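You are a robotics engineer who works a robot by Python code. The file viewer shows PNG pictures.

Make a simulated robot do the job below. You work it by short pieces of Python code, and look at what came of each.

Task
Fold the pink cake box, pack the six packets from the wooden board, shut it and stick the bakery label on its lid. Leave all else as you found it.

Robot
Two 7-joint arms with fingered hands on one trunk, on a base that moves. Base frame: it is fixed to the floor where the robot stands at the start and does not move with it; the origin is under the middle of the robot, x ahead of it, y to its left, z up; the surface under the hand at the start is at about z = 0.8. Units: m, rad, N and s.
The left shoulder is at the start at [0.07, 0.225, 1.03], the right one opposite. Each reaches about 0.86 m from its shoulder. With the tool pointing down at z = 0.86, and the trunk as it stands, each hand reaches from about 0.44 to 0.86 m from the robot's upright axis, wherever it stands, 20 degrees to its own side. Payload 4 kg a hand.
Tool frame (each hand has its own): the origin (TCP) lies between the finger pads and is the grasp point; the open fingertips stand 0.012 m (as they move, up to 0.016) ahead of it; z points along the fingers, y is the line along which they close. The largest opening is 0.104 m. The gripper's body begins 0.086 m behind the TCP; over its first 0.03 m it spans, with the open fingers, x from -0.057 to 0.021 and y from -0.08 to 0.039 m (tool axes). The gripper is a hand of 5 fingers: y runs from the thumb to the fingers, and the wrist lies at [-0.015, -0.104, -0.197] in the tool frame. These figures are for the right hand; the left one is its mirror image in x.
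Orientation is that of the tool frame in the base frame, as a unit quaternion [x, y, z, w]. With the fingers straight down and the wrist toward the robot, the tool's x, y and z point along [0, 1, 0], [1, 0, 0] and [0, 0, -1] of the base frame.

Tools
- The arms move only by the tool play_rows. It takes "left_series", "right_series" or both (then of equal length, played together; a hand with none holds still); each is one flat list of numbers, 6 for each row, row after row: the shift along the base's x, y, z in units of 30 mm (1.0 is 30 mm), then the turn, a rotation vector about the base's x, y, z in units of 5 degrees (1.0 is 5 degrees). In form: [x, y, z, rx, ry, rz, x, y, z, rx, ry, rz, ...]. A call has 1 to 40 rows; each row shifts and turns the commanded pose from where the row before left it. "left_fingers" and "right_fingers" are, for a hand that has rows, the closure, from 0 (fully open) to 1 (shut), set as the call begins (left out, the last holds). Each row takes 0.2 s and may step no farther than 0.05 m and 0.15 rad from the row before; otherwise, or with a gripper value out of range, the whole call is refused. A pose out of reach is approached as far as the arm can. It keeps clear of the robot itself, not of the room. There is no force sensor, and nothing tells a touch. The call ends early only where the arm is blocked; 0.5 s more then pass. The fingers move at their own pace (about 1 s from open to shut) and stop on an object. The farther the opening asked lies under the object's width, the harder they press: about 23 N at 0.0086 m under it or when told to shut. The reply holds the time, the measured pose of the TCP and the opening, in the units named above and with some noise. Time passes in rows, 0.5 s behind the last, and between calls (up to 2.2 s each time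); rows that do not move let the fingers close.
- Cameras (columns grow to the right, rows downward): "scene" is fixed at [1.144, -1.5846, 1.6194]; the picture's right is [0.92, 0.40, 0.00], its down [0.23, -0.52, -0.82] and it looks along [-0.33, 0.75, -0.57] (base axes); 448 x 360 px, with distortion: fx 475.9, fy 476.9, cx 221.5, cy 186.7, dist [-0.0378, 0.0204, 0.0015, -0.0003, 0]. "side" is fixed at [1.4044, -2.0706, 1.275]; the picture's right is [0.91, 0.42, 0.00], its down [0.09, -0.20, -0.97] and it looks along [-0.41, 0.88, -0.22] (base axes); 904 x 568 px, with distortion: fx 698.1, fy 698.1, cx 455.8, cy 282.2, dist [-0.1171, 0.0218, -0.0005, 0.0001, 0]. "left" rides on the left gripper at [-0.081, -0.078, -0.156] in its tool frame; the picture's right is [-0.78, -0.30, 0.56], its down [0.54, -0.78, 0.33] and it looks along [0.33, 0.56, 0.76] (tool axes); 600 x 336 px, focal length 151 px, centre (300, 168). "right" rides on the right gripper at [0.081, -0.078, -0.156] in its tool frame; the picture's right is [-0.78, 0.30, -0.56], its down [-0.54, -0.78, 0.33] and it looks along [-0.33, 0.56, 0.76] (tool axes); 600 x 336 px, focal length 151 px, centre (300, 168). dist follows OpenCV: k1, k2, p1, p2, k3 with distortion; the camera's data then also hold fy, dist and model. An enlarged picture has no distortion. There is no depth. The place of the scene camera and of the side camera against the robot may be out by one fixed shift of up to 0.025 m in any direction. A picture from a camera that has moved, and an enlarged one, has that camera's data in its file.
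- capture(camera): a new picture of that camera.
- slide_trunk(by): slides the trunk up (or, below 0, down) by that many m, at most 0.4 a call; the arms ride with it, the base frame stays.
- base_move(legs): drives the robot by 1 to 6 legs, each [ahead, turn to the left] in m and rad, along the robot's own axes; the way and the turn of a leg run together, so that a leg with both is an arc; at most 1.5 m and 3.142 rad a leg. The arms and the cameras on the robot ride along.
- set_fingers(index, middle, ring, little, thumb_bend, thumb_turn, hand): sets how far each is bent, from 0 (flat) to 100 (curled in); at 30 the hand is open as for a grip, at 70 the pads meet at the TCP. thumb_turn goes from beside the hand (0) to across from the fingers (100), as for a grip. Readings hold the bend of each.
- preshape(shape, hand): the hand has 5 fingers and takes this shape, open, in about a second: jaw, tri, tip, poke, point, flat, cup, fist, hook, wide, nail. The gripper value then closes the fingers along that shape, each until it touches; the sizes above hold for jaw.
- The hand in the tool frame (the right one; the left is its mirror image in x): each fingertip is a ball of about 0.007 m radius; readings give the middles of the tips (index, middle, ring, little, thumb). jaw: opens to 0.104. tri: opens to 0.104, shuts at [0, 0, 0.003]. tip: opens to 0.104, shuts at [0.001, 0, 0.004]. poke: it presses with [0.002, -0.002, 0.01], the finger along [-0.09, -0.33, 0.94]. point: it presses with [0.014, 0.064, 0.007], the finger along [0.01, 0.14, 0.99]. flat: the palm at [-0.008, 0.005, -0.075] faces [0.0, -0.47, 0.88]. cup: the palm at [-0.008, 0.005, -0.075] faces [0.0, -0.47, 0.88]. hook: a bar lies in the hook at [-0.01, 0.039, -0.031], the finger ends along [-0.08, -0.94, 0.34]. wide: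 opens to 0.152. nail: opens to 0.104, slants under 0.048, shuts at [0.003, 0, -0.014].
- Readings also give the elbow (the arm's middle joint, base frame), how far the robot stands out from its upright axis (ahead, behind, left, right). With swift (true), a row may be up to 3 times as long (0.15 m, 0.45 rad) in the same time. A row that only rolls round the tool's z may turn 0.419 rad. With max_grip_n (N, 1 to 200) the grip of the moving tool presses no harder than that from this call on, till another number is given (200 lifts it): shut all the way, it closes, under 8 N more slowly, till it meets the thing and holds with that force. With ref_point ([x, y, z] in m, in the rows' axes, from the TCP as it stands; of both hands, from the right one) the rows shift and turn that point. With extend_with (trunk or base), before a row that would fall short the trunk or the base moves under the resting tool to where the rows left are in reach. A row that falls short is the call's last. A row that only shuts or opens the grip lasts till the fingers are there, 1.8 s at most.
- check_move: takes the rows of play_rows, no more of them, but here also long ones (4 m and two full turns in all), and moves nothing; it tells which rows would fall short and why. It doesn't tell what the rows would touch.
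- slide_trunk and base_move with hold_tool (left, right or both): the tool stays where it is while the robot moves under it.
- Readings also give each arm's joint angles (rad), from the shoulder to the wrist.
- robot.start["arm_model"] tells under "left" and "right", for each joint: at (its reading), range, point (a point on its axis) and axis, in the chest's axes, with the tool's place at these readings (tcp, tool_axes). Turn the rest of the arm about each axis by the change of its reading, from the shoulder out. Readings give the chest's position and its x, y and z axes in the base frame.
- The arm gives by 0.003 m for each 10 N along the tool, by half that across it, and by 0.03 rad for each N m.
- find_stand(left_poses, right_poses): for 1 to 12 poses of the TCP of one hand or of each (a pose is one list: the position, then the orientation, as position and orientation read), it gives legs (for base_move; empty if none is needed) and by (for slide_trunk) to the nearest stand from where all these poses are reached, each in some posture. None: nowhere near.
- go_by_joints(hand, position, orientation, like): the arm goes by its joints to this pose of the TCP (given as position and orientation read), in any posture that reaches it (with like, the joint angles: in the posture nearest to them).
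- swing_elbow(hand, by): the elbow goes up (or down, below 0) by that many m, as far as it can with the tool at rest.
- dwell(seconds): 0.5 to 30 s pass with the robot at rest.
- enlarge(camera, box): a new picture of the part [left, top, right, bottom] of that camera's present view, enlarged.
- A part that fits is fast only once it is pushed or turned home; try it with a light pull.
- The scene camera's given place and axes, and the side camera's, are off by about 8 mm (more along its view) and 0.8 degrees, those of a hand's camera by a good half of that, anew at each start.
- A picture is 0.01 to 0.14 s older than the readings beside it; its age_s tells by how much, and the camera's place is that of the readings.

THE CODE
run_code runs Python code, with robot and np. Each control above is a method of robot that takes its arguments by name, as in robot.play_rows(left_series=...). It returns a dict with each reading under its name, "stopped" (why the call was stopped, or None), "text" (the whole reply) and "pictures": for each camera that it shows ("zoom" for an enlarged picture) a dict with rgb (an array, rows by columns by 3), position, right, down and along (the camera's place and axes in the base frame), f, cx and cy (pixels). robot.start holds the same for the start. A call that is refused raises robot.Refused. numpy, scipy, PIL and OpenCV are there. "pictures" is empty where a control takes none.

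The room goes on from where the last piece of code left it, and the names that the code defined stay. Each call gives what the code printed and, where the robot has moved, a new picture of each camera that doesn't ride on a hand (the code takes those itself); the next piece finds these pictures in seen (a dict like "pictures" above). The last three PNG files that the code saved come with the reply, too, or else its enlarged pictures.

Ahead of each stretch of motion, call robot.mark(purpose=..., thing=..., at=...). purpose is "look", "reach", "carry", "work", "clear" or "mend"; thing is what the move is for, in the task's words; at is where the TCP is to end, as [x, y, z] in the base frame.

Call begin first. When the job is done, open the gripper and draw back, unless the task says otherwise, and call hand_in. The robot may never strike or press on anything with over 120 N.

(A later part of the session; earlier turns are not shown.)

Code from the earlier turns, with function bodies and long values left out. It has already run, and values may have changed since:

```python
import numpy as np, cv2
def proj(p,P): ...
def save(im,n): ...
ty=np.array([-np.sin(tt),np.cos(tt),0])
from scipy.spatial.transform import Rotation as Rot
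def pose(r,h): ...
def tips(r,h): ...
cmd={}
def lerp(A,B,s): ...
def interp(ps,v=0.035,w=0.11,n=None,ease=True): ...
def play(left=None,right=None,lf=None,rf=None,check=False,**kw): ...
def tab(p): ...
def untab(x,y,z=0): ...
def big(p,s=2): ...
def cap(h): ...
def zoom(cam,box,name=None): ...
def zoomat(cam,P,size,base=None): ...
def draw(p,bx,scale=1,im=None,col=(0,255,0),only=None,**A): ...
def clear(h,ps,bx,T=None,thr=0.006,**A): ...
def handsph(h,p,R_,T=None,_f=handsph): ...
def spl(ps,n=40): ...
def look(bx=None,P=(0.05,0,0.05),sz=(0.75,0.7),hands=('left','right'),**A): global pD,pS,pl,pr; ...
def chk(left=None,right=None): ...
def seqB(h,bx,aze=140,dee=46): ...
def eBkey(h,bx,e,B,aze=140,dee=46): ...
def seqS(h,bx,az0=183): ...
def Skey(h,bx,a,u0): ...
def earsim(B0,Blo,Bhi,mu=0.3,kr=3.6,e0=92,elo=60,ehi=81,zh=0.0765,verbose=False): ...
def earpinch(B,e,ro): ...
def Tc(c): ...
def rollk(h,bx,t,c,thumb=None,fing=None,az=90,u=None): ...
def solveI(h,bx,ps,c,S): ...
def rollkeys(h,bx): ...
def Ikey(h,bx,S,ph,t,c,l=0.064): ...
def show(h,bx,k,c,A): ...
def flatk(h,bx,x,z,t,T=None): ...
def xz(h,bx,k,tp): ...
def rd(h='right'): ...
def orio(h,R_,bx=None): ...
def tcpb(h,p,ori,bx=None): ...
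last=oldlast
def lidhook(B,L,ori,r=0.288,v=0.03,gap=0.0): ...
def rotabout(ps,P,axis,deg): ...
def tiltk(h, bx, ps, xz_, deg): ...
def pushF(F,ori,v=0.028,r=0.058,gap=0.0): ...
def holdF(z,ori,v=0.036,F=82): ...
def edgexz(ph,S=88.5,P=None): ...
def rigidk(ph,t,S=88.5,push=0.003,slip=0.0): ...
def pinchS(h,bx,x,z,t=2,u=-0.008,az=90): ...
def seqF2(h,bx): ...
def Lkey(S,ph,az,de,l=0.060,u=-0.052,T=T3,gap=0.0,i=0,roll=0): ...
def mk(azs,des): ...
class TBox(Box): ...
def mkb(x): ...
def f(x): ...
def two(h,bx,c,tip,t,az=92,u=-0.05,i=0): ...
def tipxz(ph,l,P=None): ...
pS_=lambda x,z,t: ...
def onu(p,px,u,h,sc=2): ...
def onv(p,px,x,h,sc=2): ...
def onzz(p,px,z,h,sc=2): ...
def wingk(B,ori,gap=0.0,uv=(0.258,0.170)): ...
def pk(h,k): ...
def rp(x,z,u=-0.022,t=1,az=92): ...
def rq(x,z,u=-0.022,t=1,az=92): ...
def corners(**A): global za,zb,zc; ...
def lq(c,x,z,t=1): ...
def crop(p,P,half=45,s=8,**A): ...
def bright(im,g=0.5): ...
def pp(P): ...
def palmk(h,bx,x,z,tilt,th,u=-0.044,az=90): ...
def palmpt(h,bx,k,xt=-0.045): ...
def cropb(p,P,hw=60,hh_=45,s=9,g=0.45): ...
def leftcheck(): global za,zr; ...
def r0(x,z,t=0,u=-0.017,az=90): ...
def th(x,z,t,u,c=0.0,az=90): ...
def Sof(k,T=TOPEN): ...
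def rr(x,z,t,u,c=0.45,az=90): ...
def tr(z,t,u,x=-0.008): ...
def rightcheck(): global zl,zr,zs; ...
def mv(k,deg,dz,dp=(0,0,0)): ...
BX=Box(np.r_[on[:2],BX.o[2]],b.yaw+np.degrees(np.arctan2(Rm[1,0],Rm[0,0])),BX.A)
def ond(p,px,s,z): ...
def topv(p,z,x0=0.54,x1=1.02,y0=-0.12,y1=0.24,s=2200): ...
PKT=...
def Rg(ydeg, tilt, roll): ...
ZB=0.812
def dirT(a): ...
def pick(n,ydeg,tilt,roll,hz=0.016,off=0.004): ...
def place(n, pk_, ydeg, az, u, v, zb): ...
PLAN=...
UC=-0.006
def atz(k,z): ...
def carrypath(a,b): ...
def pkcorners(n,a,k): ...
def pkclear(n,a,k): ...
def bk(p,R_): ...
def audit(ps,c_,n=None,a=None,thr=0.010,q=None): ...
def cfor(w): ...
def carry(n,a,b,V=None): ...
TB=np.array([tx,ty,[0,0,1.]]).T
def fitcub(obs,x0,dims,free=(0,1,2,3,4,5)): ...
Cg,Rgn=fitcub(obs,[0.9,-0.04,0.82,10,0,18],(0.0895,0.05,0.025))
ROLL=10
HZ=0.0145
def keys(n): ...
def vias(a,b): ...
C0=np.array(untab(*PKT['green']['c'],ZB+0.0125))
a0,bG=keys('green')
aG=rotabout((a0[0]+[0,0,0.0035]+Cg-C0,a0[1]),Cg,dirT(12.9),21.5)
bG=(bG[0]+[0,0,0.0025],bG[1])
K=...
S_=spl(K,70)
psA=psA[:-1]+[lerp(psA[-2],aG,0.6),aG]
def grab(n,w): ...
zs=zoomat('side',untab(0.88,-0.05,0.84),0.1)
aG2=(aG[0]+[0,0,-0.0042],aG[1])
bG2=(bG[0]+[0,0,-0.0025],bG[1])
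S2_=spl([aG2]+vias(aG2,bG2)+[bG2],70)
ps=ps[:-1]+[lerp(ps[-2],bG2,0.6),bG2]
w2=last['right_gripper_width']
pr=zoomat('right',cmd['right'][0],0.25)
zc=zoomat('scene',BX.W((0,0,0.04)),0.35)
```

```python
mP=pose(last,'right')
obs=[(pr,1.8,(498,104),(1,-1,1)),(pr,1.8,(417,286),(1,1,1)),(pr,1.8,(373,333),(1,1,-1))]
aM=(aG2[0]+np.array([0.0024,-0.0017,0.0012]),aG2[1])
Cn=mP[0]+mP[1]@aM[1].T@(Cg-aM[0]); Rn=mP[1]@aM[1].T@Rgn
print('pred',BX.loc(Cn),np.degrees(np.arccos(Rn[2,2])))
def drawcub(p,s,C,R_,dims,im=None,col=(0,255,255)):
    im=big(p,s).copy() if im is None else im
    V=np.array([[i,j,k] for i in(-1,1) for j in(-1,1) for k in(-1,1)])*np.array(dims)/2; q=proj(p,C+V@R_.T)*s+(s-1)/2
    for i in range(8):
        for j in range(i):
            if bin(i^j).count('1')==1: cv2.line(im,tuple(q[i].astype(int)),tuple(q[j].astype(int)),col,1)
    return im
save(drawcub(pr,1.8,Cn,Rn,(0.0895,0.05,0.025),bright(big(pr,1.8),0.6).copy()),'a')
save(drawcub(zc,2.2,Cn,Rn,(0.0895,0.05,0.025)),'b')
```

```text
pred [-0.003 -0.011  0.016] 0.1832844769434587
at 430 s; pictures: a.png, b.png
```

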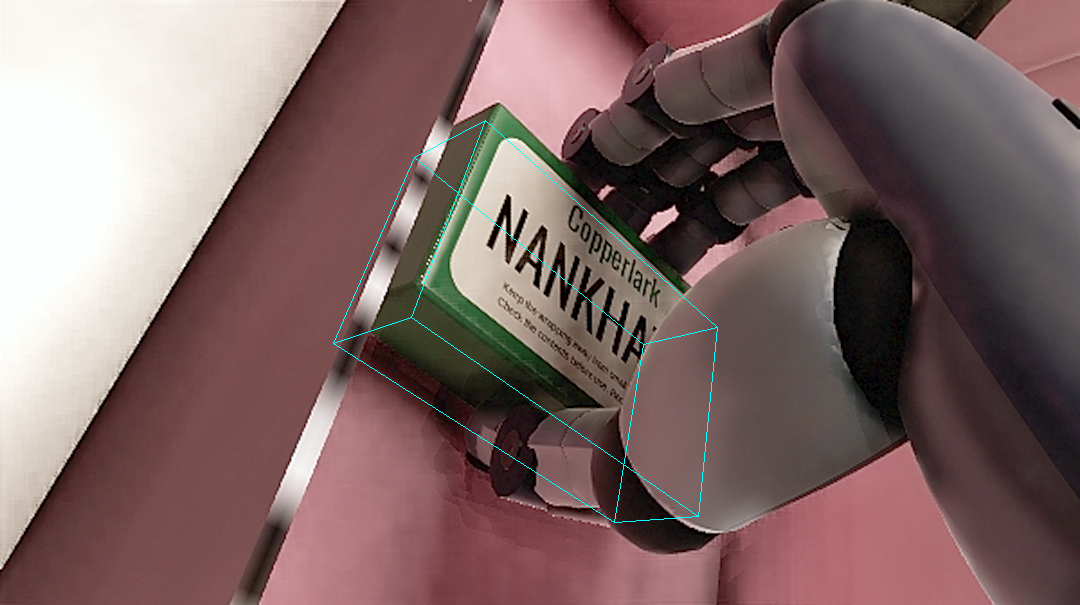

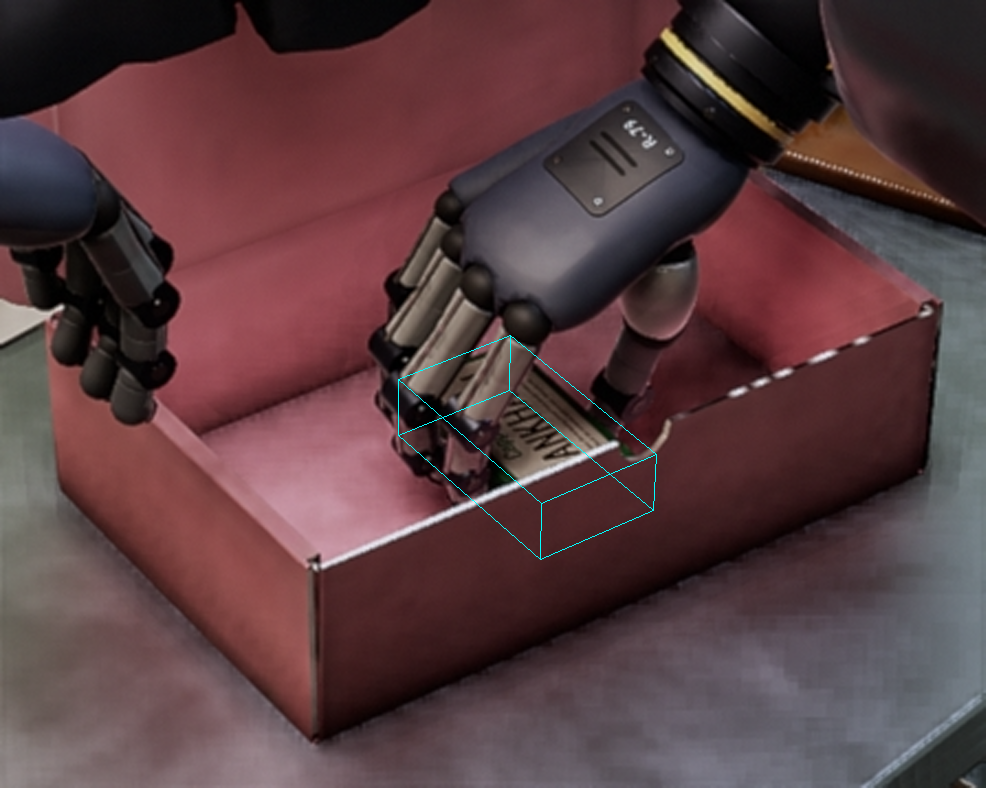

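```python
HZ=0.0115
def backpath(b,a):
    V=vias(a,b)[::-1]
    return [b]+V[:-1]+[atz(a,a[0][2]+0.03),a]
def toward(n,c_open,c_rel=None,V=None):
    a,_=keys(n); b=cmd['right']
    S_=spl(V or backpath(b,a),70); ps=interp(S_,v=0.038,w=0.13); ps=ps[:-1]+[lerp(ps[-2],a,0.6),a]
    t=chk(None,ps); au=audit(S_[::2],c_rel or c_open); print(len(ps),t,au)
    return ps if 'every row' in t else None
r=play(None,[(cmd['right'][0]+[0,0,-0.0035],cmd['right'][1])])
ps=toward('orange',0.3)
robot.mark(purpose='clear',thing='green packet',at=cmd['right'][0].round(3).tolist())
r=play(None,[cmd['right']],rf=0.3)
if ps:
    a,b=keys('orange'); robot.mark(purpose='reach',thing='orange packet',at=a[0].round(3).tolist())
    r=play(None,ps); rd('right'); print((tips(last,'right')[:,2]).round(4))
pr=zoomat('right',cmd['right'][0],0.22); q=PKT['orange']
save(drawcub(pr,1.8,np.array(untab(*q['c'],(q['top']+ZB)/2)),TB@Rot.from_euler('z',q['a'],degrees=True).as_matrix(),(q['L'],q['W'],q['top']-ZB),bright(big(pr,1.8),0.6).copy()),'a')
zc=zoomat('scene',BX.W((0,0,0.04)),0.35); save(draw(zc,BX,2.2,only=['base','F','S1','S2']),'b')
```

```text
right pos [ 0.735 -0.563  0.819] err mm [0.3 1.2 4. ] rot [0.1 0.2 0. ] w 0.0402 q [ 0.67  0.58 -1.41  1.66 -2.    0.57  2.4 ] elb [ 1.069 -0.316  1.098]
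17 every row is in reach {}
right pos [ 0.734 -0.565  0.818] err mm [-0.4 -0.   3.3] rot [ 0.4 -0.   0.1] w 0.0753 q [ 0.67  0.58 -1.41  1.67 -2.01  0.57  2.4 ] elb [ 1.07  -0.313  1.096]
right pos [ 0.914 -0.186  0.825] err mm [3.3 0.1 1.9] rot [-0.3 -0.1  0.2] w 0.0722 q [ 0.49  1.29 -1.24  1.56 -1.25  0.18  2.13] elb [ 1.252 -0.25   1.226]
[42.0, 42.0, 42.0, 44.0, 43.0, 99.0] x,z: [(-0.259, 0.021), (-0.272, 0.024), (-0.283, 0.03), (-0.295, 0.045), (-0.321, 0.019)] u [ 0.06   0.073  0.082  0.088 -0.002] err [-2.8 -1.8  1.9]
[0.823 0.826 0.831 0.846 0.821]
at 436 s; pictures: scene, side, a.png, b.png
```

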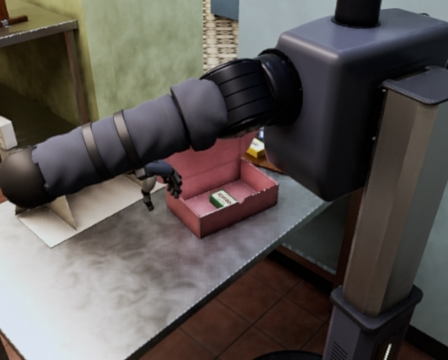

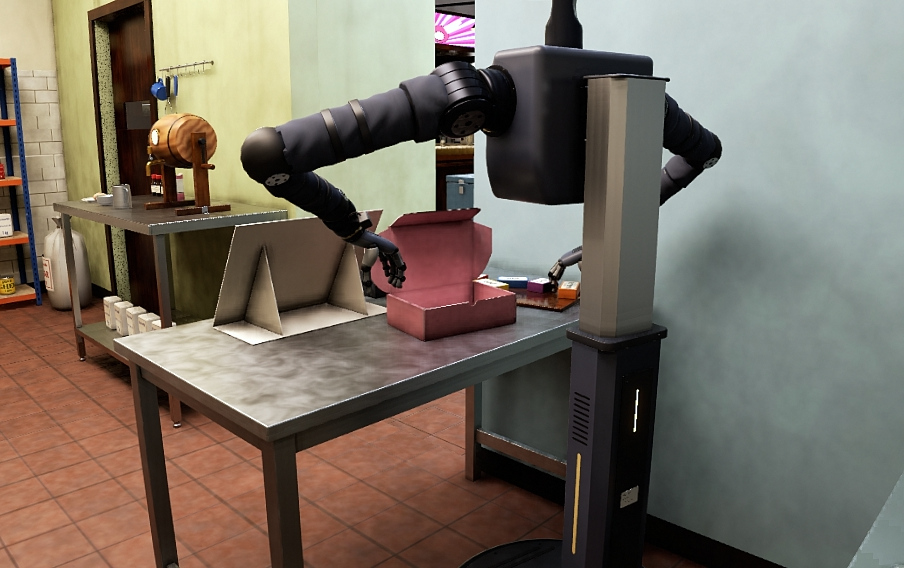

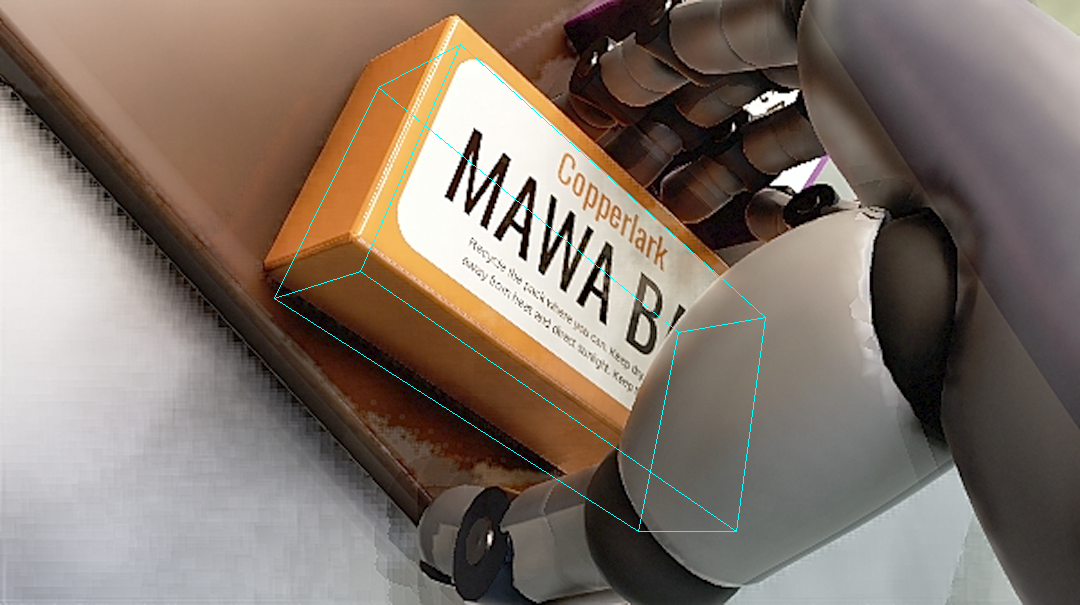

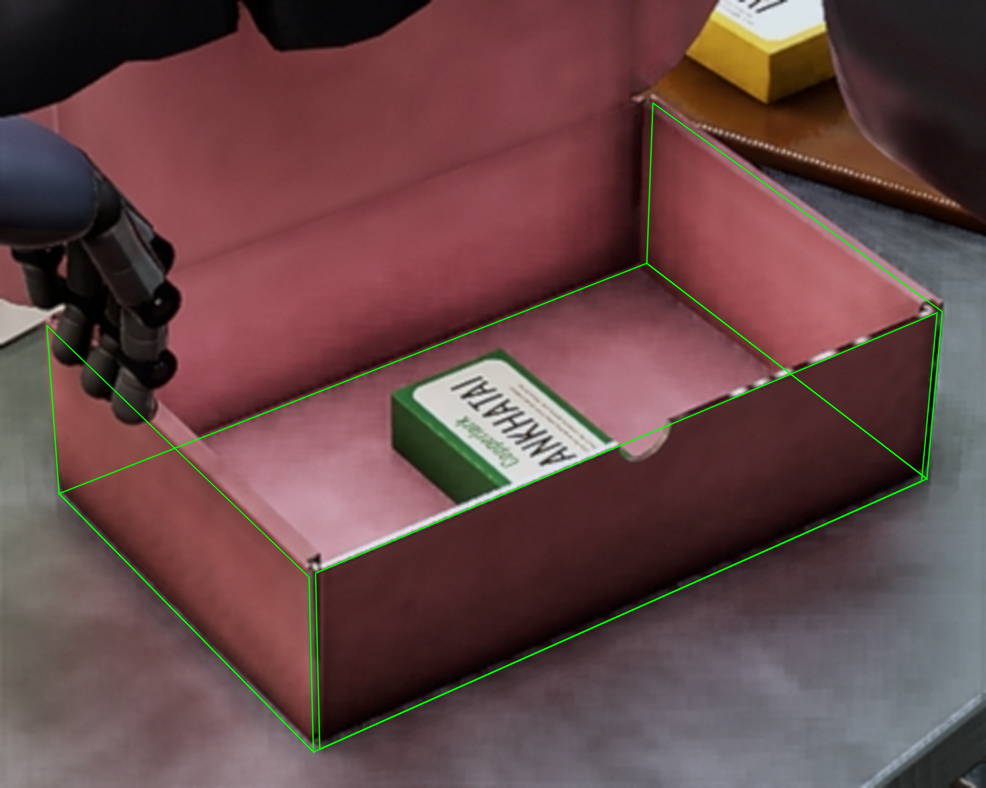

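```python
import inspect
pr=cap('right'); save(bright(big(pr,2)) if False else big(pr,2),'a.png')
a,b=keys('orange'); print(a[0],cmd['right'][0]); print(audit(interp(spl([a]+vias(a,b)+[b],70),v=0.015,w=0.1),0.55,'orange',a))
print(chk(None,interp(spl([a]+vias(a,b)+[b],70),v=0.036,w=0.13)))
```

```text
[ 0.911 -0.187  0.824] [ 0.911 -0.187  0.824]
{'pk:F': 10, 'arm:T': 17, 'P1:f1': 6, 'I1:f1': 6}
every row is in reach
at 436 s; pictures: scene, side, a.png.png
```

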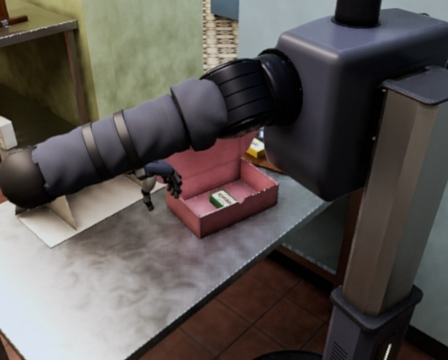

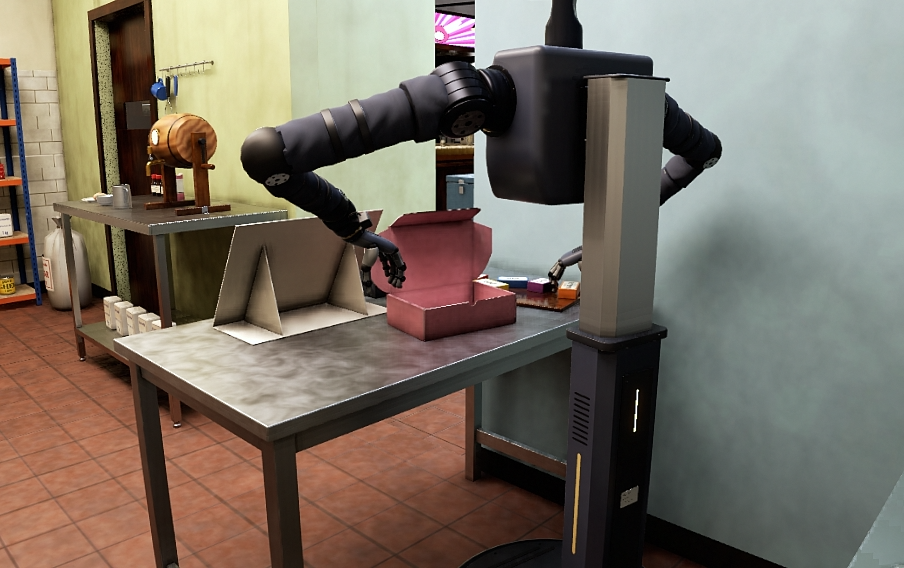

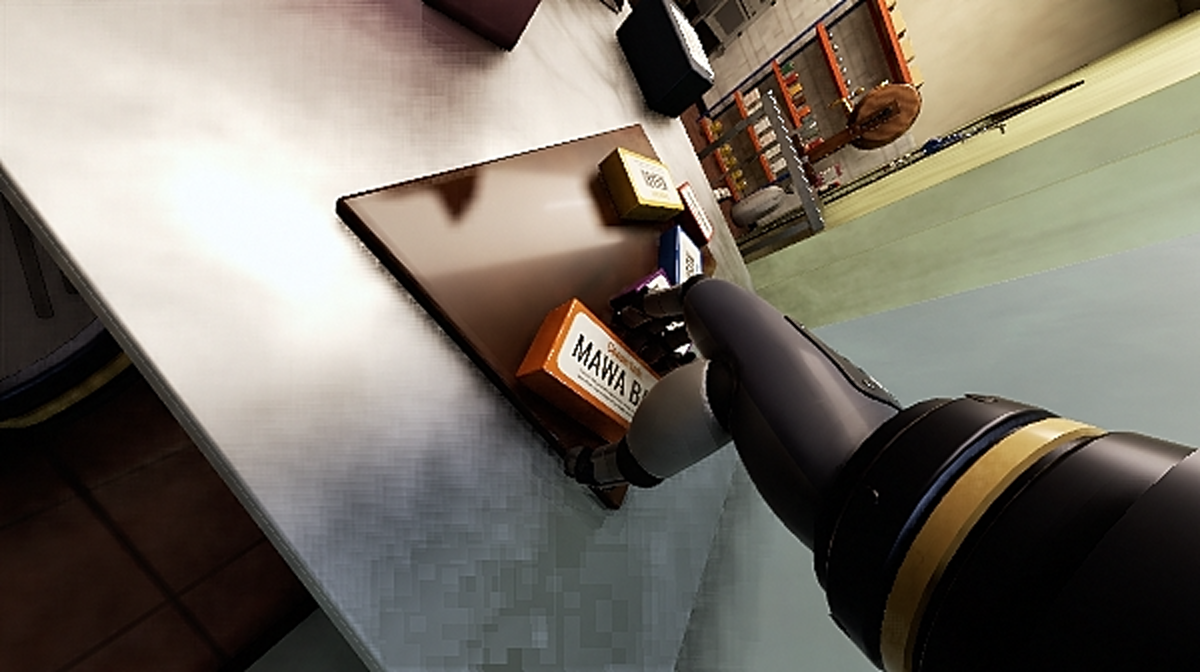

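```python
robot.mark(purpose='reach',thing='orange packet',at=a[0].round(3).tolist())
print(grab('orange',0.05))
pr=cap('right')
def pkpose(n,a=None,k=None):
    K=PKT[n]; h=K['top']-ZB; C=np.array(untab(*K['c'],ZB+h/2)); R_=TB@Rot.from_euler('z',K['a'],degrees=True).as_matrix()
    if a is not None:
        D=k[1]@a[1].T; C=k[0]+D@(C-a[0]); R_=D@R_
    return C,R_,(K['L'],K['W'],h)
im=drawcub(pr,3,*pkpose('orange')); save(im[500:1008,600:1300].copy(),'a')
```

```text
right pos [ 0.914 -0.187  0.826] err mm [ 2.9 -0.2  2. ] rot [-0.3 -0.4  0.2] w 0.0401 q [ 0.5   1.29 -1.25  1.56 -1.26  0.19  2.14] elb [ 1.249 -0.253  1.227]
[56.0, 56.0, 57.0, 61.0, 53.0, 100.0] x,z: [(-0.271, 0.02), (-0.283, 0.022), (-0.296, 0.03), (-0.308, 0.044), (-0.312, 0.019)] u [0.047 0.058 0.069 0.075 0.006] err [-2.6 -1.3  2. ]
0.0401
at 438 s; pictures: scene, side, a.png
```

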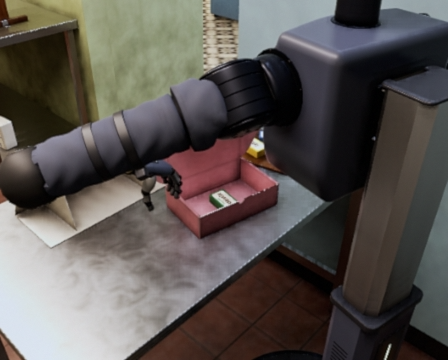

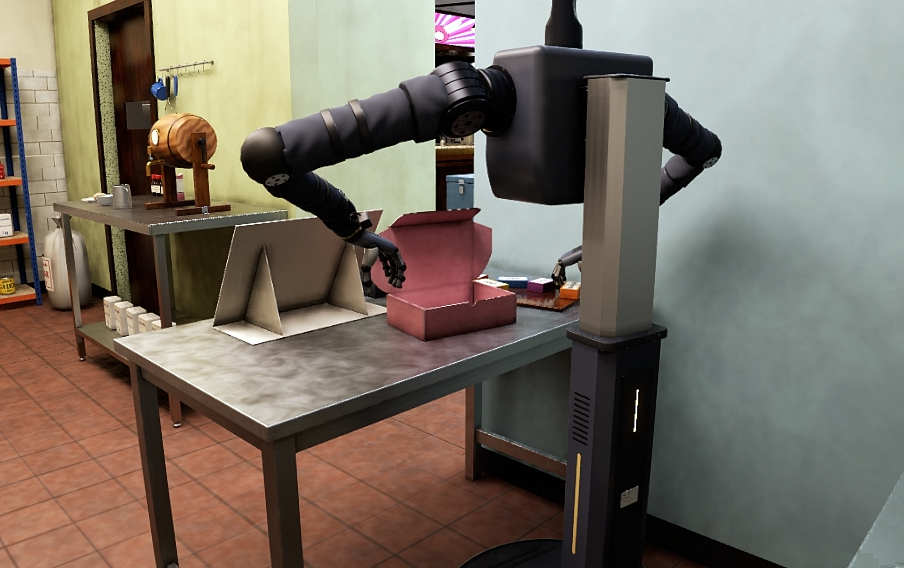

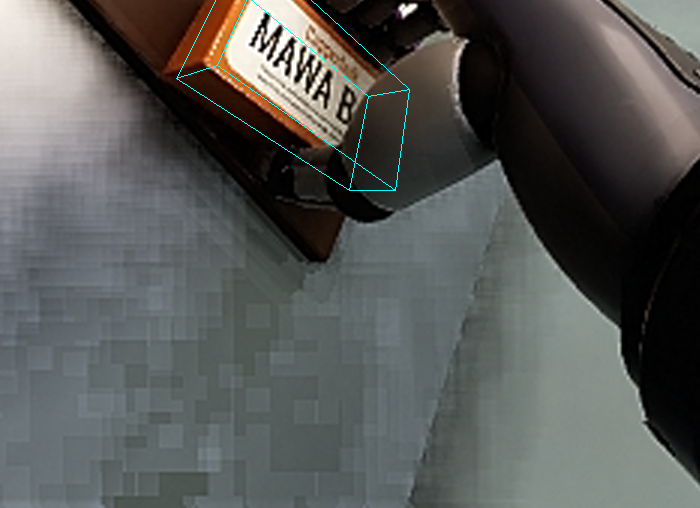

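```python
z=zoom('right',[235,125,385,245]); print(z['rgb'].shape)
im=drawcub(z,2,*pkpose('orange')); save(im,'a'); save(big(z,2),'b')
print(last['right_bend'],last['right_gripper_width'])
```

```text
(336, 600, 3)
[56.0, 56.0, 57.0, 61.0, 53.0, 100.0] 0.0401
at 438 s; pictures: a.png, b.png
```

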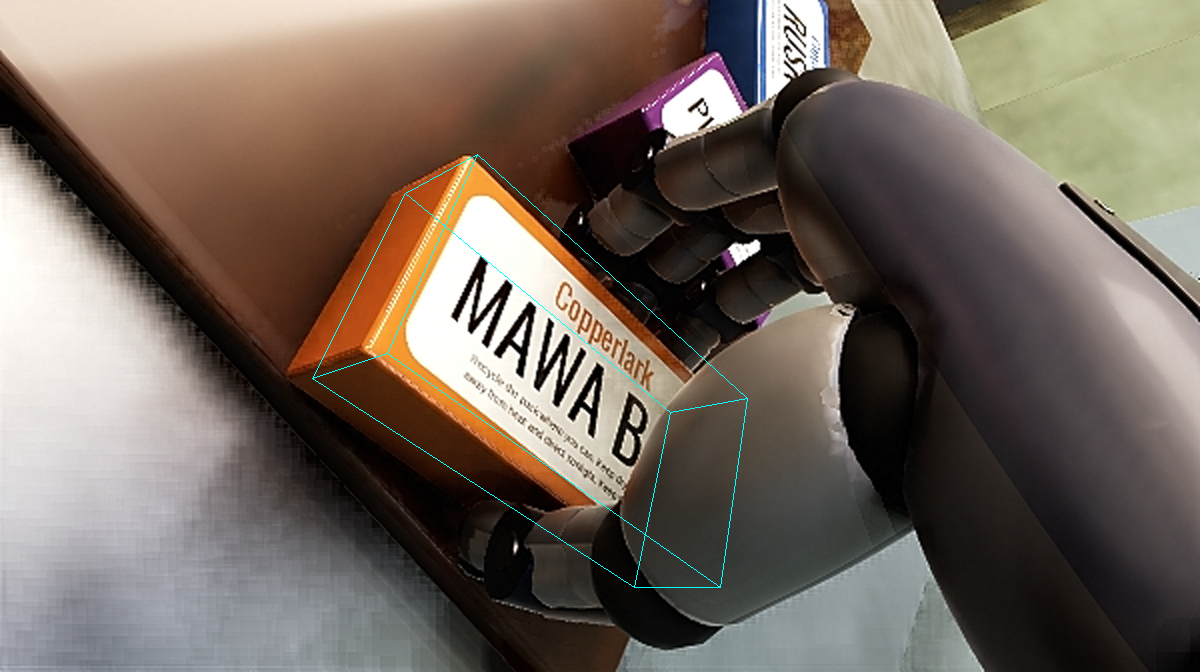

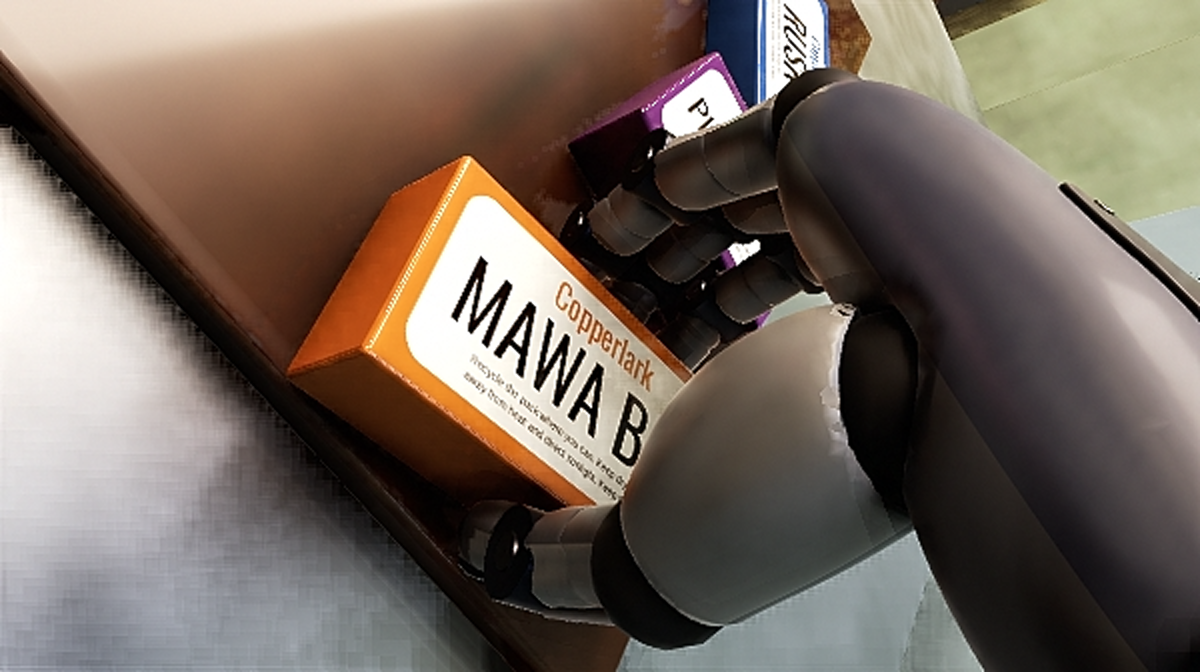

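```python
K=PKT['orange']; dims=(K['L'],K['W'],0.026)
C,R_=fitcub([(z,2,(467,155),(-1,1,1)),(z,2,(365,349),(-1,-1,1)),(z,2,(288,373),(-1,-1,-1)),(z,2,(392,192),(-1,1,-1))],[0.92,0.127,0.825,118,0,0],dims,free=(0,1,3))
save(drawcub(z,2,C,R_,dims),'a')
print(np.array(tab(C))[:2]-np.array(K['c']), 'hand err',(pose(last,'right')[0]-cmd['right'][0]))
```

```text
[  0.925   0.126   0.825 115.585   0.      0.   ] [0.4 0.3 0.3 0.4]
[ 0.005 -0.001] hand err [ 0.003 -0.     0.002]
at 438 s; pictures: a.png
```

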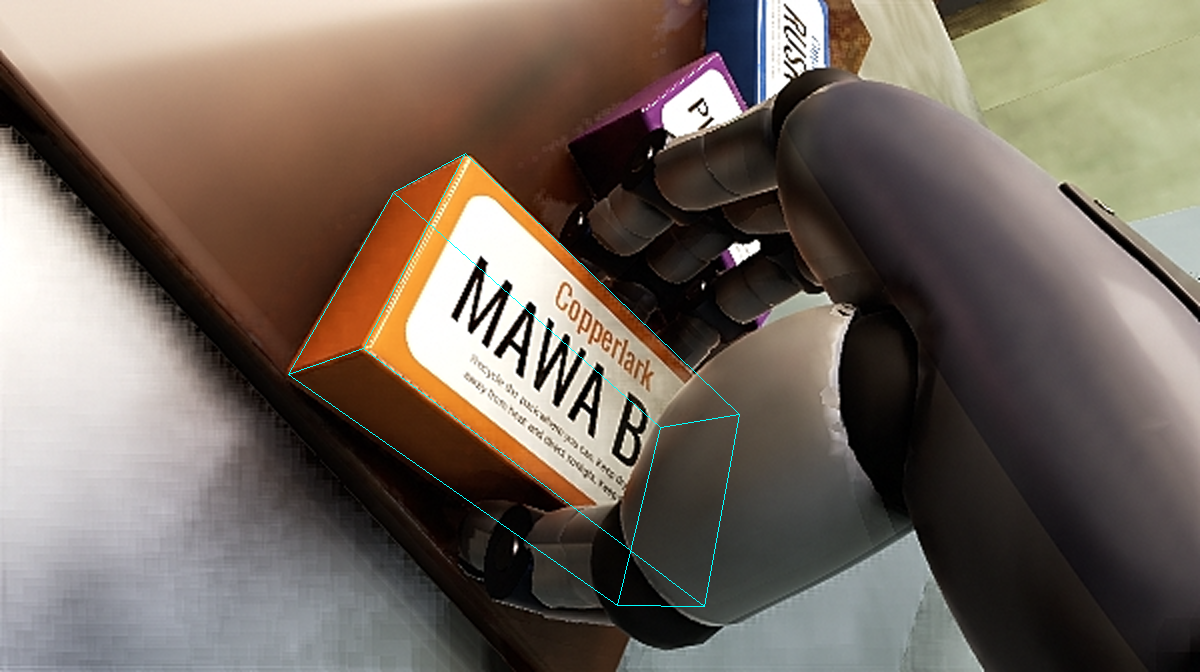

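```python
INB={'green':((-0.003,-0.009,0.002+0.0125),(0.0895,0.05,0.025),0)}
def dcub(P,c,d,yaw=0):
    L=(BX.loc(P)-np.array(c))@Rot.from_euler('z',yaw,degrees=True).as_matrix(); e=np.abs(L)-np.array(d)/2
    return np.linalg.norm(np.maximum(e,0),axis=1)+np.minimum(e.max(1),0)
def inclear(k,c_,h='right'):
    P,r,lab=handsph(h,*k,Tc(c_)); out={}
    for n,(c,d,yw) in INB.items():
        D=dcub(P,c,d,yw)-r
        if D.min()<0.015: out[n+':'+lab[D.argmin()]]=round(D.min()*1000,1)
    out.update({m:v for m,v in clear(h,k,BX,Tc(c_),0.012).items() if m[0] not in 'et'})
    return out
def setmeas(n,C,R_):
    PKT[n]['c']=tuple(tab(C))[:2]; PKT[n]['a']=float(np.degrees(np.arctan2((TB.T@R_)[1,0],(TB.T@R_)[0,0])))
setmeas('orange',C,R_)
am=pose(last,'right')
for v in (0.060,0.062,0.065):
    b=place('orange',am,PKT['orange']['a']+90,90,UC,v,0.002)
    print(v,BX.loc(b[0]).round(4),inclear(b,0.53),inclear(b,0.45))
```

```text
0.06 [-0.007  0.061  0.015] {'green:th': np.float64(4.7), 'base:thtip': 1, 'base:f1tip': 3, 'base:f2tip': 10, 'base:f0tip': 2, 'P1:f1': 9, 'I1:f2': 10, 'I1:f1': 6} {'green:thtip': np.float64(1.2), 'base:thtip': 0, 'base:f1tip': 4, 'base:f2tip': 10, 'base:f0tip': 2, 'S1:f1': 10, 'P1:f2': 11, 'P1:f1': 7, 'I1:f1tip': 12, 'I1:f2': 8, 'I1:f1': 4}
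0.062 [-0.007  0.063  0.015] {'green:th': np.float64(6.6), 'base:thtip': 1, 'base:f1tip': 3, 'base:f2tip': 10, 'base:f0tip': 2, 'S1:f1': 11, 'P1:f2': 11, 'P1:f1': 7, 'I1:f2': 8, 'I1:f1': 4} {'green:thtip': np.float64(3.2), 'base:thtip': 0, 'base:f1tip': 4, 'base:f2tip': 10, 'base:f0tip': 2, 'S1:f1': 8, 'P1:f2': 9, 'P1:f1': 5, 'I1:f1tip': 10, 'I1:f2tip': 10, 'I1:f2': 6, 'I1:f1': 2}
0.065 [-0.007  0.066  0.015] {'green:th': np.float64(9.5), 'base:thtip': 1, 'base:f1tip': 3, 'base:f2tip': 10, 'base:f0tip': 2, 'S1:f2': 12, 'S1:f1': 8, 'P1:f2': 8, 'P1:f1': 4, 'I1:f1tip': 11, 'I1:f2tip': 11, 'I1:f2': 5, 'I1:f1': 1} {'green:thtip': np.float64(6.2), 'base:thtip': 0, 'base:f1tip': 4, 'base:f2tip': 10, 'base:f0tip': 2, 'S1:f2': 10, 'S1:f1': 5, 'P1:f2': 6, 'P1:f1': 2, 'I1:f1tip': 7, 'I1:f2tip': 7, 'I1:f2': 3, 'I1:f1': -1}
at 438 s; pictures: none, as the robot has not moved
```

```python
b=place('orange',am,PKT['orange']['a']+90,90,UC,0.062,0.0005)
a=cmd['right']
print(audit(interp(spl([a]+vias(a,b)+[b],70),v=0.015,w=0.1),0.55,'orange',am))
ok=carry('orange',a,b)
look(BX)
print(ok,inclear(pose(last,'right'),0.53))
```

```text
{'pk:F': 8, 'arm:T': 7, 'T:wrist': 4, 'P1:f1': 5, 'I1:f1': 5, 'P1:f2': 9, 'I1:f2': 9}
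right pos [ 0.697 -0.626  0.819] err mm [ 1.5 -2.7  3.7] rot [ 0.1 -0.   0.2] w 0.0385 q [ 0.72  0.36 -1.45  1.56 -2.16  0.69  2.57] elb [ 1.009 -0.354  1.083]
[56.0, 56.0, 57.0, 62.0, 55.0, 100.0] x,z: [(0.222, 0.014), (0.223, 0.016), (0.223, 0.024), (0.22, 0.038), (0.163, 0.014)] u [-0.017  0.     0.015  0.03  -0.007] err [-2.7  1.5  3.7]
True {'green:thtip': np.float64(8.5), 'base:thtip': 3, 'base:f1tip': 6, 'base:f0tip': 4, 'S1:f1': 9, 'P1:f2': 9, 'P1:f1': 4, 'I1:f1tip': 12, 'I1:f2': 7, 'I1:f1': 2}
at 442 s; pictures: scene, side, a.png, b.png, c.png
```

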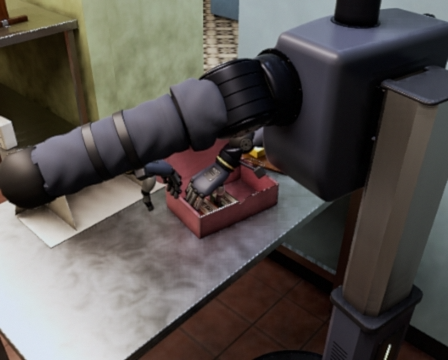

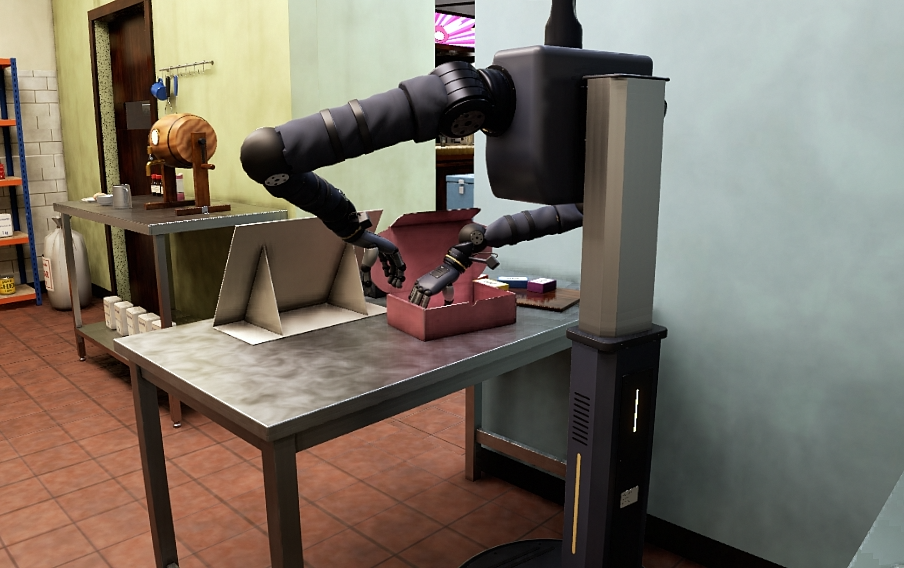

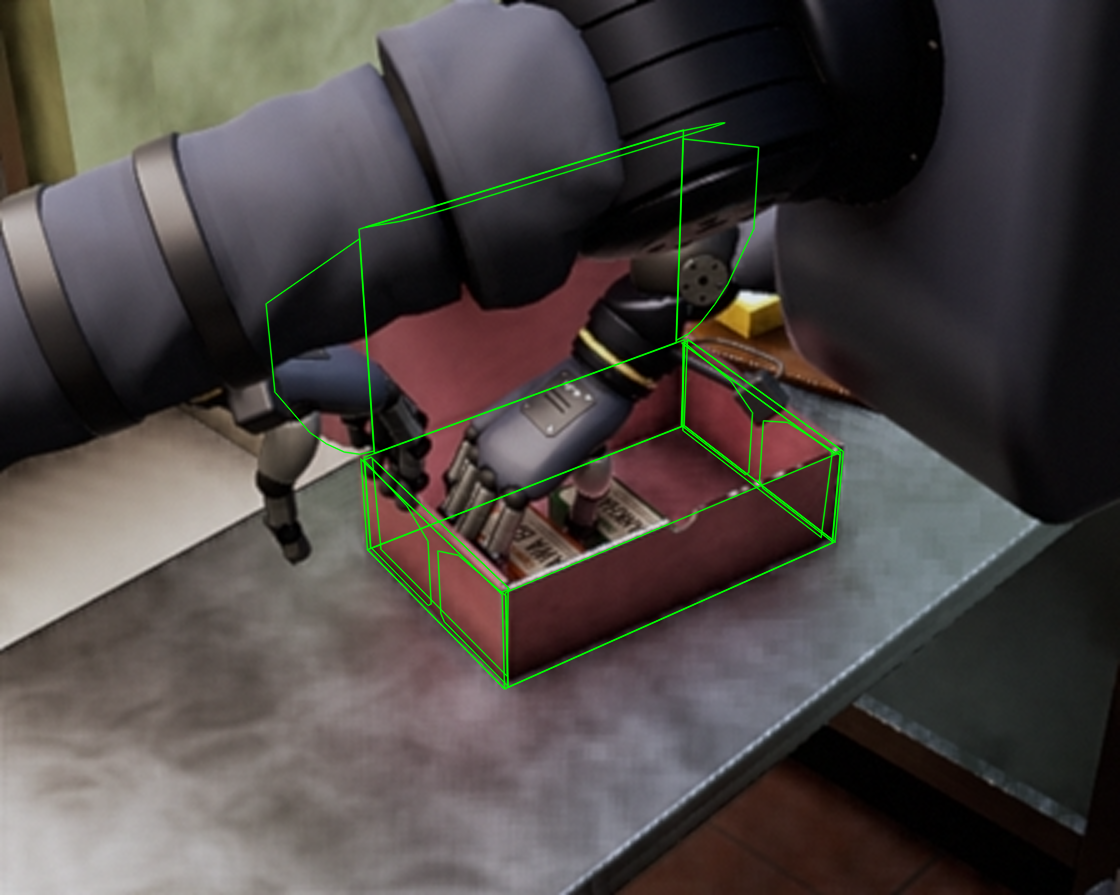

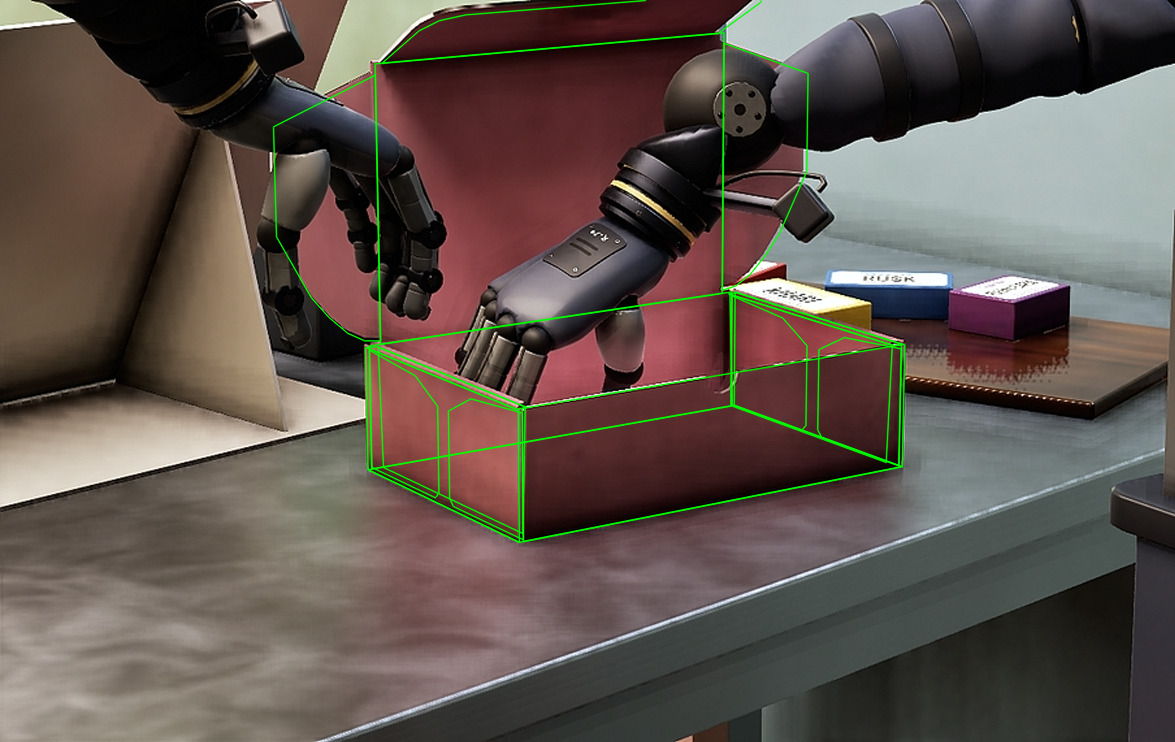

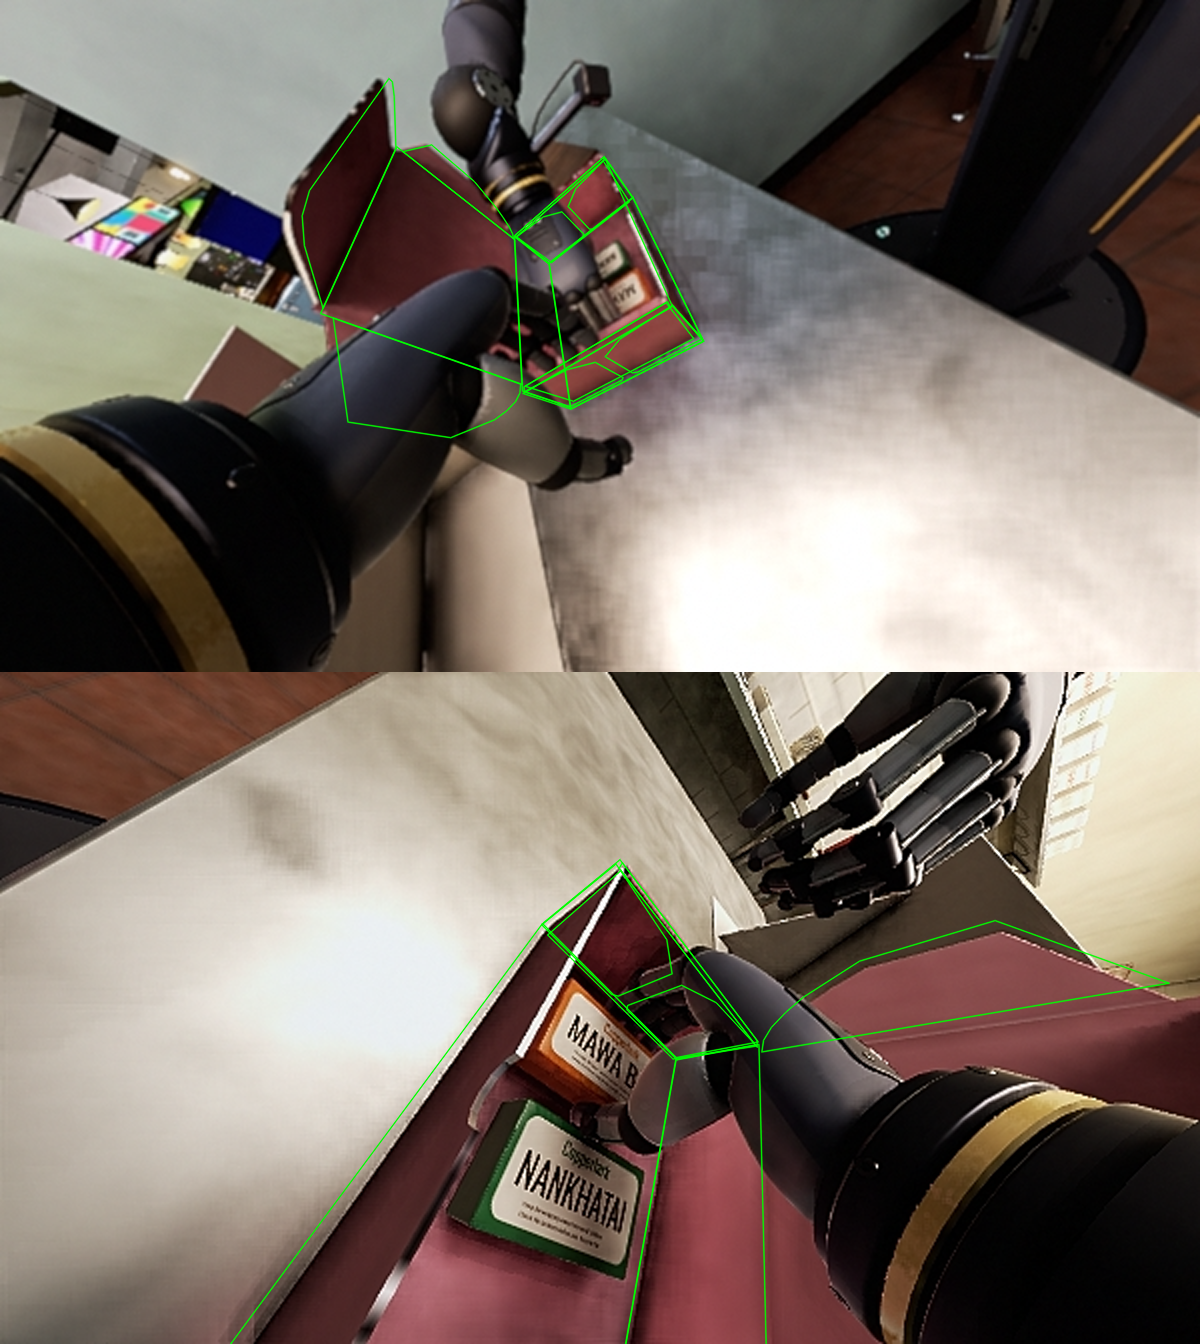

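```python
INB['orange']=((-0.008,0.0635,0.015),(0.102,0.05,0.026),0)
ps=toward('yellow',0.3,0.45)
b=cmd['right']; a,b2=keys('yellow')
for k in ps[:8]: print(BX.loc(k[0]).round(3),inclear(k,0.45))
print(inclear(b2,0.53),inclear(b2,0.45))
print(BX.loc(a[0]).round(3))
```

```text
20 every row is in reach {'S1:f1': 8, 'P1:f2': 7, 'P1:f1': 2, 'I1:f1tip': 10, 'I1:f2': 6, 'I1:f1': 2, 'arm:T': 8, 'T:wrist': 5}
[-0.007  0.063  0.032] {'green:thtip': np.float64(4.5), 'orange:f0tip': np.float64(3.3), 'S1:f1': 8, 'P1:f2': 7, 'P1:f1': 2, 'I1:f1tip': 10, 'I1:f2tip': 10, 'I1:f2': 6, 'I1:f1': 2}
[-0.011  0.063  0.068] {'T:wrist': 5, 'P1:f1tip': 10, 'P1:f1': 10, 'I1:f1tip': 10, 'I1:f1': 10}
[-0.025  0.043  0.09 ] {}
[-0.03   0.008  0.097] {}
[-0.032 -0.028  0.101] {}
[-0.034 -0.065  0.103] {}
[-0.036 -0.101  0.105] {}
[-0.036 -0.137  0.106] {}
{'green:f1': np.float64(-6.6), 'base:thtip': 1, 'base:f1tip': -1, 'base:f2tip': 6, 'base:f0tip': -2, 'S2:th': 12, 'P2:th': 5, 'I2:thtip': 9, 'I2:th': 5} {'green:f1tip': np.float64(-9.8), 'base:thtip': 1, 'base:f1tip': -1, 'base:f2tip': 6, 'base:f0tip': -3, 'S2:thtip': 12, 'S2:th': 10, 'P2:th': 4, 'I2:thtip': 5, 'I2:th': 4}
[ 0.189 -0.262  0.022]
at 442 s; pictures: scene, side
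```

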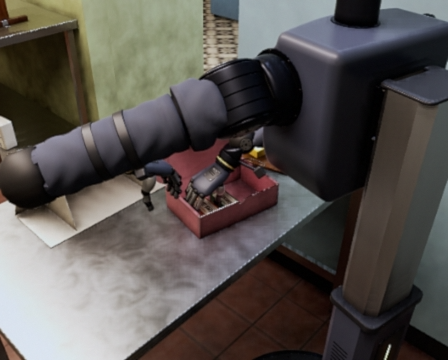

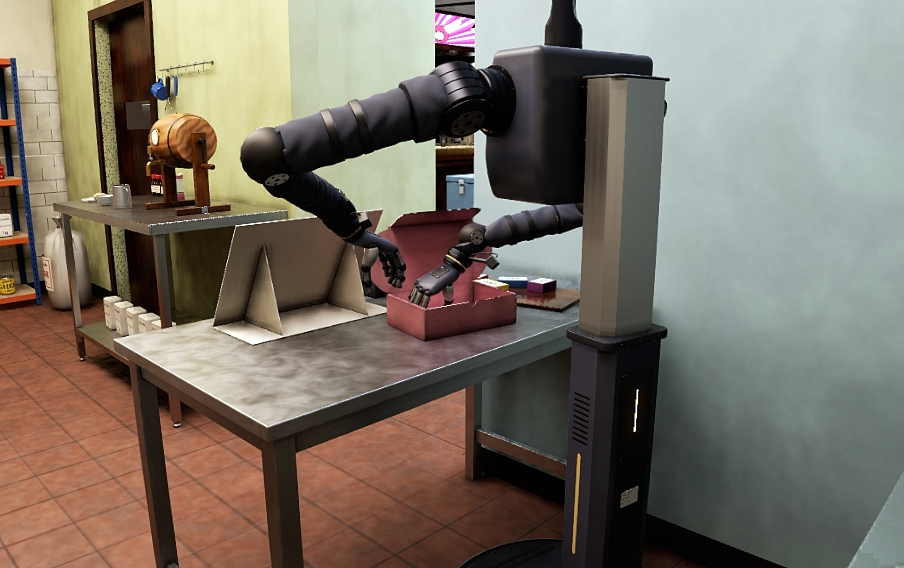

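```python
for t in (-12,-8,-4,-1,3):
  for v in (-0.074,-0.078):
    a=pick('yellow',261.5,t,10,HZ+0.003,0.004); b2=place('yellow',a,261.5,90,UC,v,0.002)
    T=BX.loc(b2[0]+Tc(0.53)@b2[1].T)
    print(t,v,{k:float(x) for k,x in inclear(b2,0.53).items() if x<8 and 'base' not in k},'tips z',T[:,2].round(3),'v',T[:,1].round(3))
P,r,lab=handsph('right',*b2,Tc(0.53)); L=BX.loc(P)
for l in ('f1tip','f1','thtip','th'):
    print(l,[(tuple(L[i,1:].round(3)),r[i]) for i in range(len(lab)) if lab[i]==l])
```

```text
-12 -0.074 {'green:f1': -12.5} tips z [0.003 0.005 0.011 0.029 0.018] v [-0.045 -0.045 -0.043 -0.043 -0.106]
-12 -0.078 {'green:f1': -11.9} tips z [0.003 0.005 0.011 0.029 0.018] v [-0.049 -0.049 -0.047 -0.047 -0.11 ]
-8 -0.074 {'green:f1': -9.2} tips z [0.005 0.007 0.014 0.031 0.016] v [-0.044 -0.044 -0.042 -0.043 -0.106]
-8 -0.078 {'green:f1': -9.2} tips z [0.005 0.007 0.014 0.031 0.016] v [-0.048 -0.048 -0.046 -0.047 -0.11 ]
-4 -0.074 {'green:f1tip': -8.1} tips z [0.007 0.009 0.016 0.034 0.013] v [-0.043 -0.043 -0.042 -0.044 -0.106]
-4 -0.078 {'green:f1': -6.0, 'P2:th': 7.0, 'I2:thtip': 7.0, 'I2:th': 7.0} tips z [0.007 0.009 0.016 0.034 0.013] v [-0.047 -0.047 -0.046 -0.048 -0.11 ]
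-1 -0.074 {'green:f1tip': -8.1, 'P2:th': 7.0, 'I2:th': 7.0} tips z [0.009 0.01  0.017 0.035 0.012] v [-0.043 -0.043 -0.042 -0.044 -0.106]
-1 -0.078 {'green:f1tip': -4.1, 'P2:th': 4.0, 'I2:thtip': 7.0, 'I2:th': 4.0} tips z [0.009 0.01  0.017 0.035 0.012] v [-0.047 -0.047 -0.046 -0.048 -0.11 ]
3 -0.074 {'green:f1tip': -7.8, 'P2:th': 3.0, 'I2:th': 3.0} tips z [0.011 0.013 0.02  0.037 0.009] v [-0.042 -0.042 -0.041 -0.045 -0.106]
3 -0.078 {'green:f1tip': -3.8, 'S2:th': 5.0, 'P2:th': -1.0, 'I2:thtip': 7.0, 'I2:th': -1.0} tips z [0.011 0.013 0.02  0.037 0.009] v [-0.046 -0.046 -0.045 -0.049 -0.11 ]
f1tip [((np.float64(-0.039), np.float64(0.024)), np.float64(0.0085)), ((np.float64(-0.046), np.float64(0.013)), np.float64(0.007))]
f1 [((np.float64(-0.046), np.float64(0.102)), np.float64(0.0085)), ((np.float64(-0.039), np.float64(0.091)), np.float64(0.0085)), ((np.float64(-0.033), np.float64(0.079)), np.float64(0.0085)), ((np.float64(-0.03), np.float64(0.068)), np.float64(0.0085)), ((np.float64(-0.029), np.float64(0.057)), np.float64(0.0085)), ((np.float64(-0.03), np.float64(0.046)), np.float64(0.0085)), ((np.float64(-0.033), np.float64(0.035)), np.float64(0.0085))]
thtip [((np.float64(-0.11), np.float64(0.021)), np.float64(0.008444444444444445)), ((np.float64(-0.11), np.float64(0.009)), np.float64(0.007))]
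th [((np.float64(-0.112), np.float64(0.109)), np.float64(0.015)), ((np.float64(-0.112), np.float64(0.098)), np.float64(0.015)), ((np.float64(-0.111), np.float64(0.087)), np.float64(0.015)), ((np.float64(-0.111), np.float64(0.076)), np.float64(0.015)), ((np.float64(-0.111), np.float64(0.065)), np.float64(0.011851851851851853)), ((np.float64(-0.111), np.float64(0.054)), np.float64(0.009777777777777778)), ((np.float64(-0.11), np.float64(0.043)), np.float64(0.009333333333333334)), ((np.float64(-0.11), np.float64(0.032)), np.float64(0.008888888888888889))]
at 442 s; pictures: none, as the robot has not moved
```

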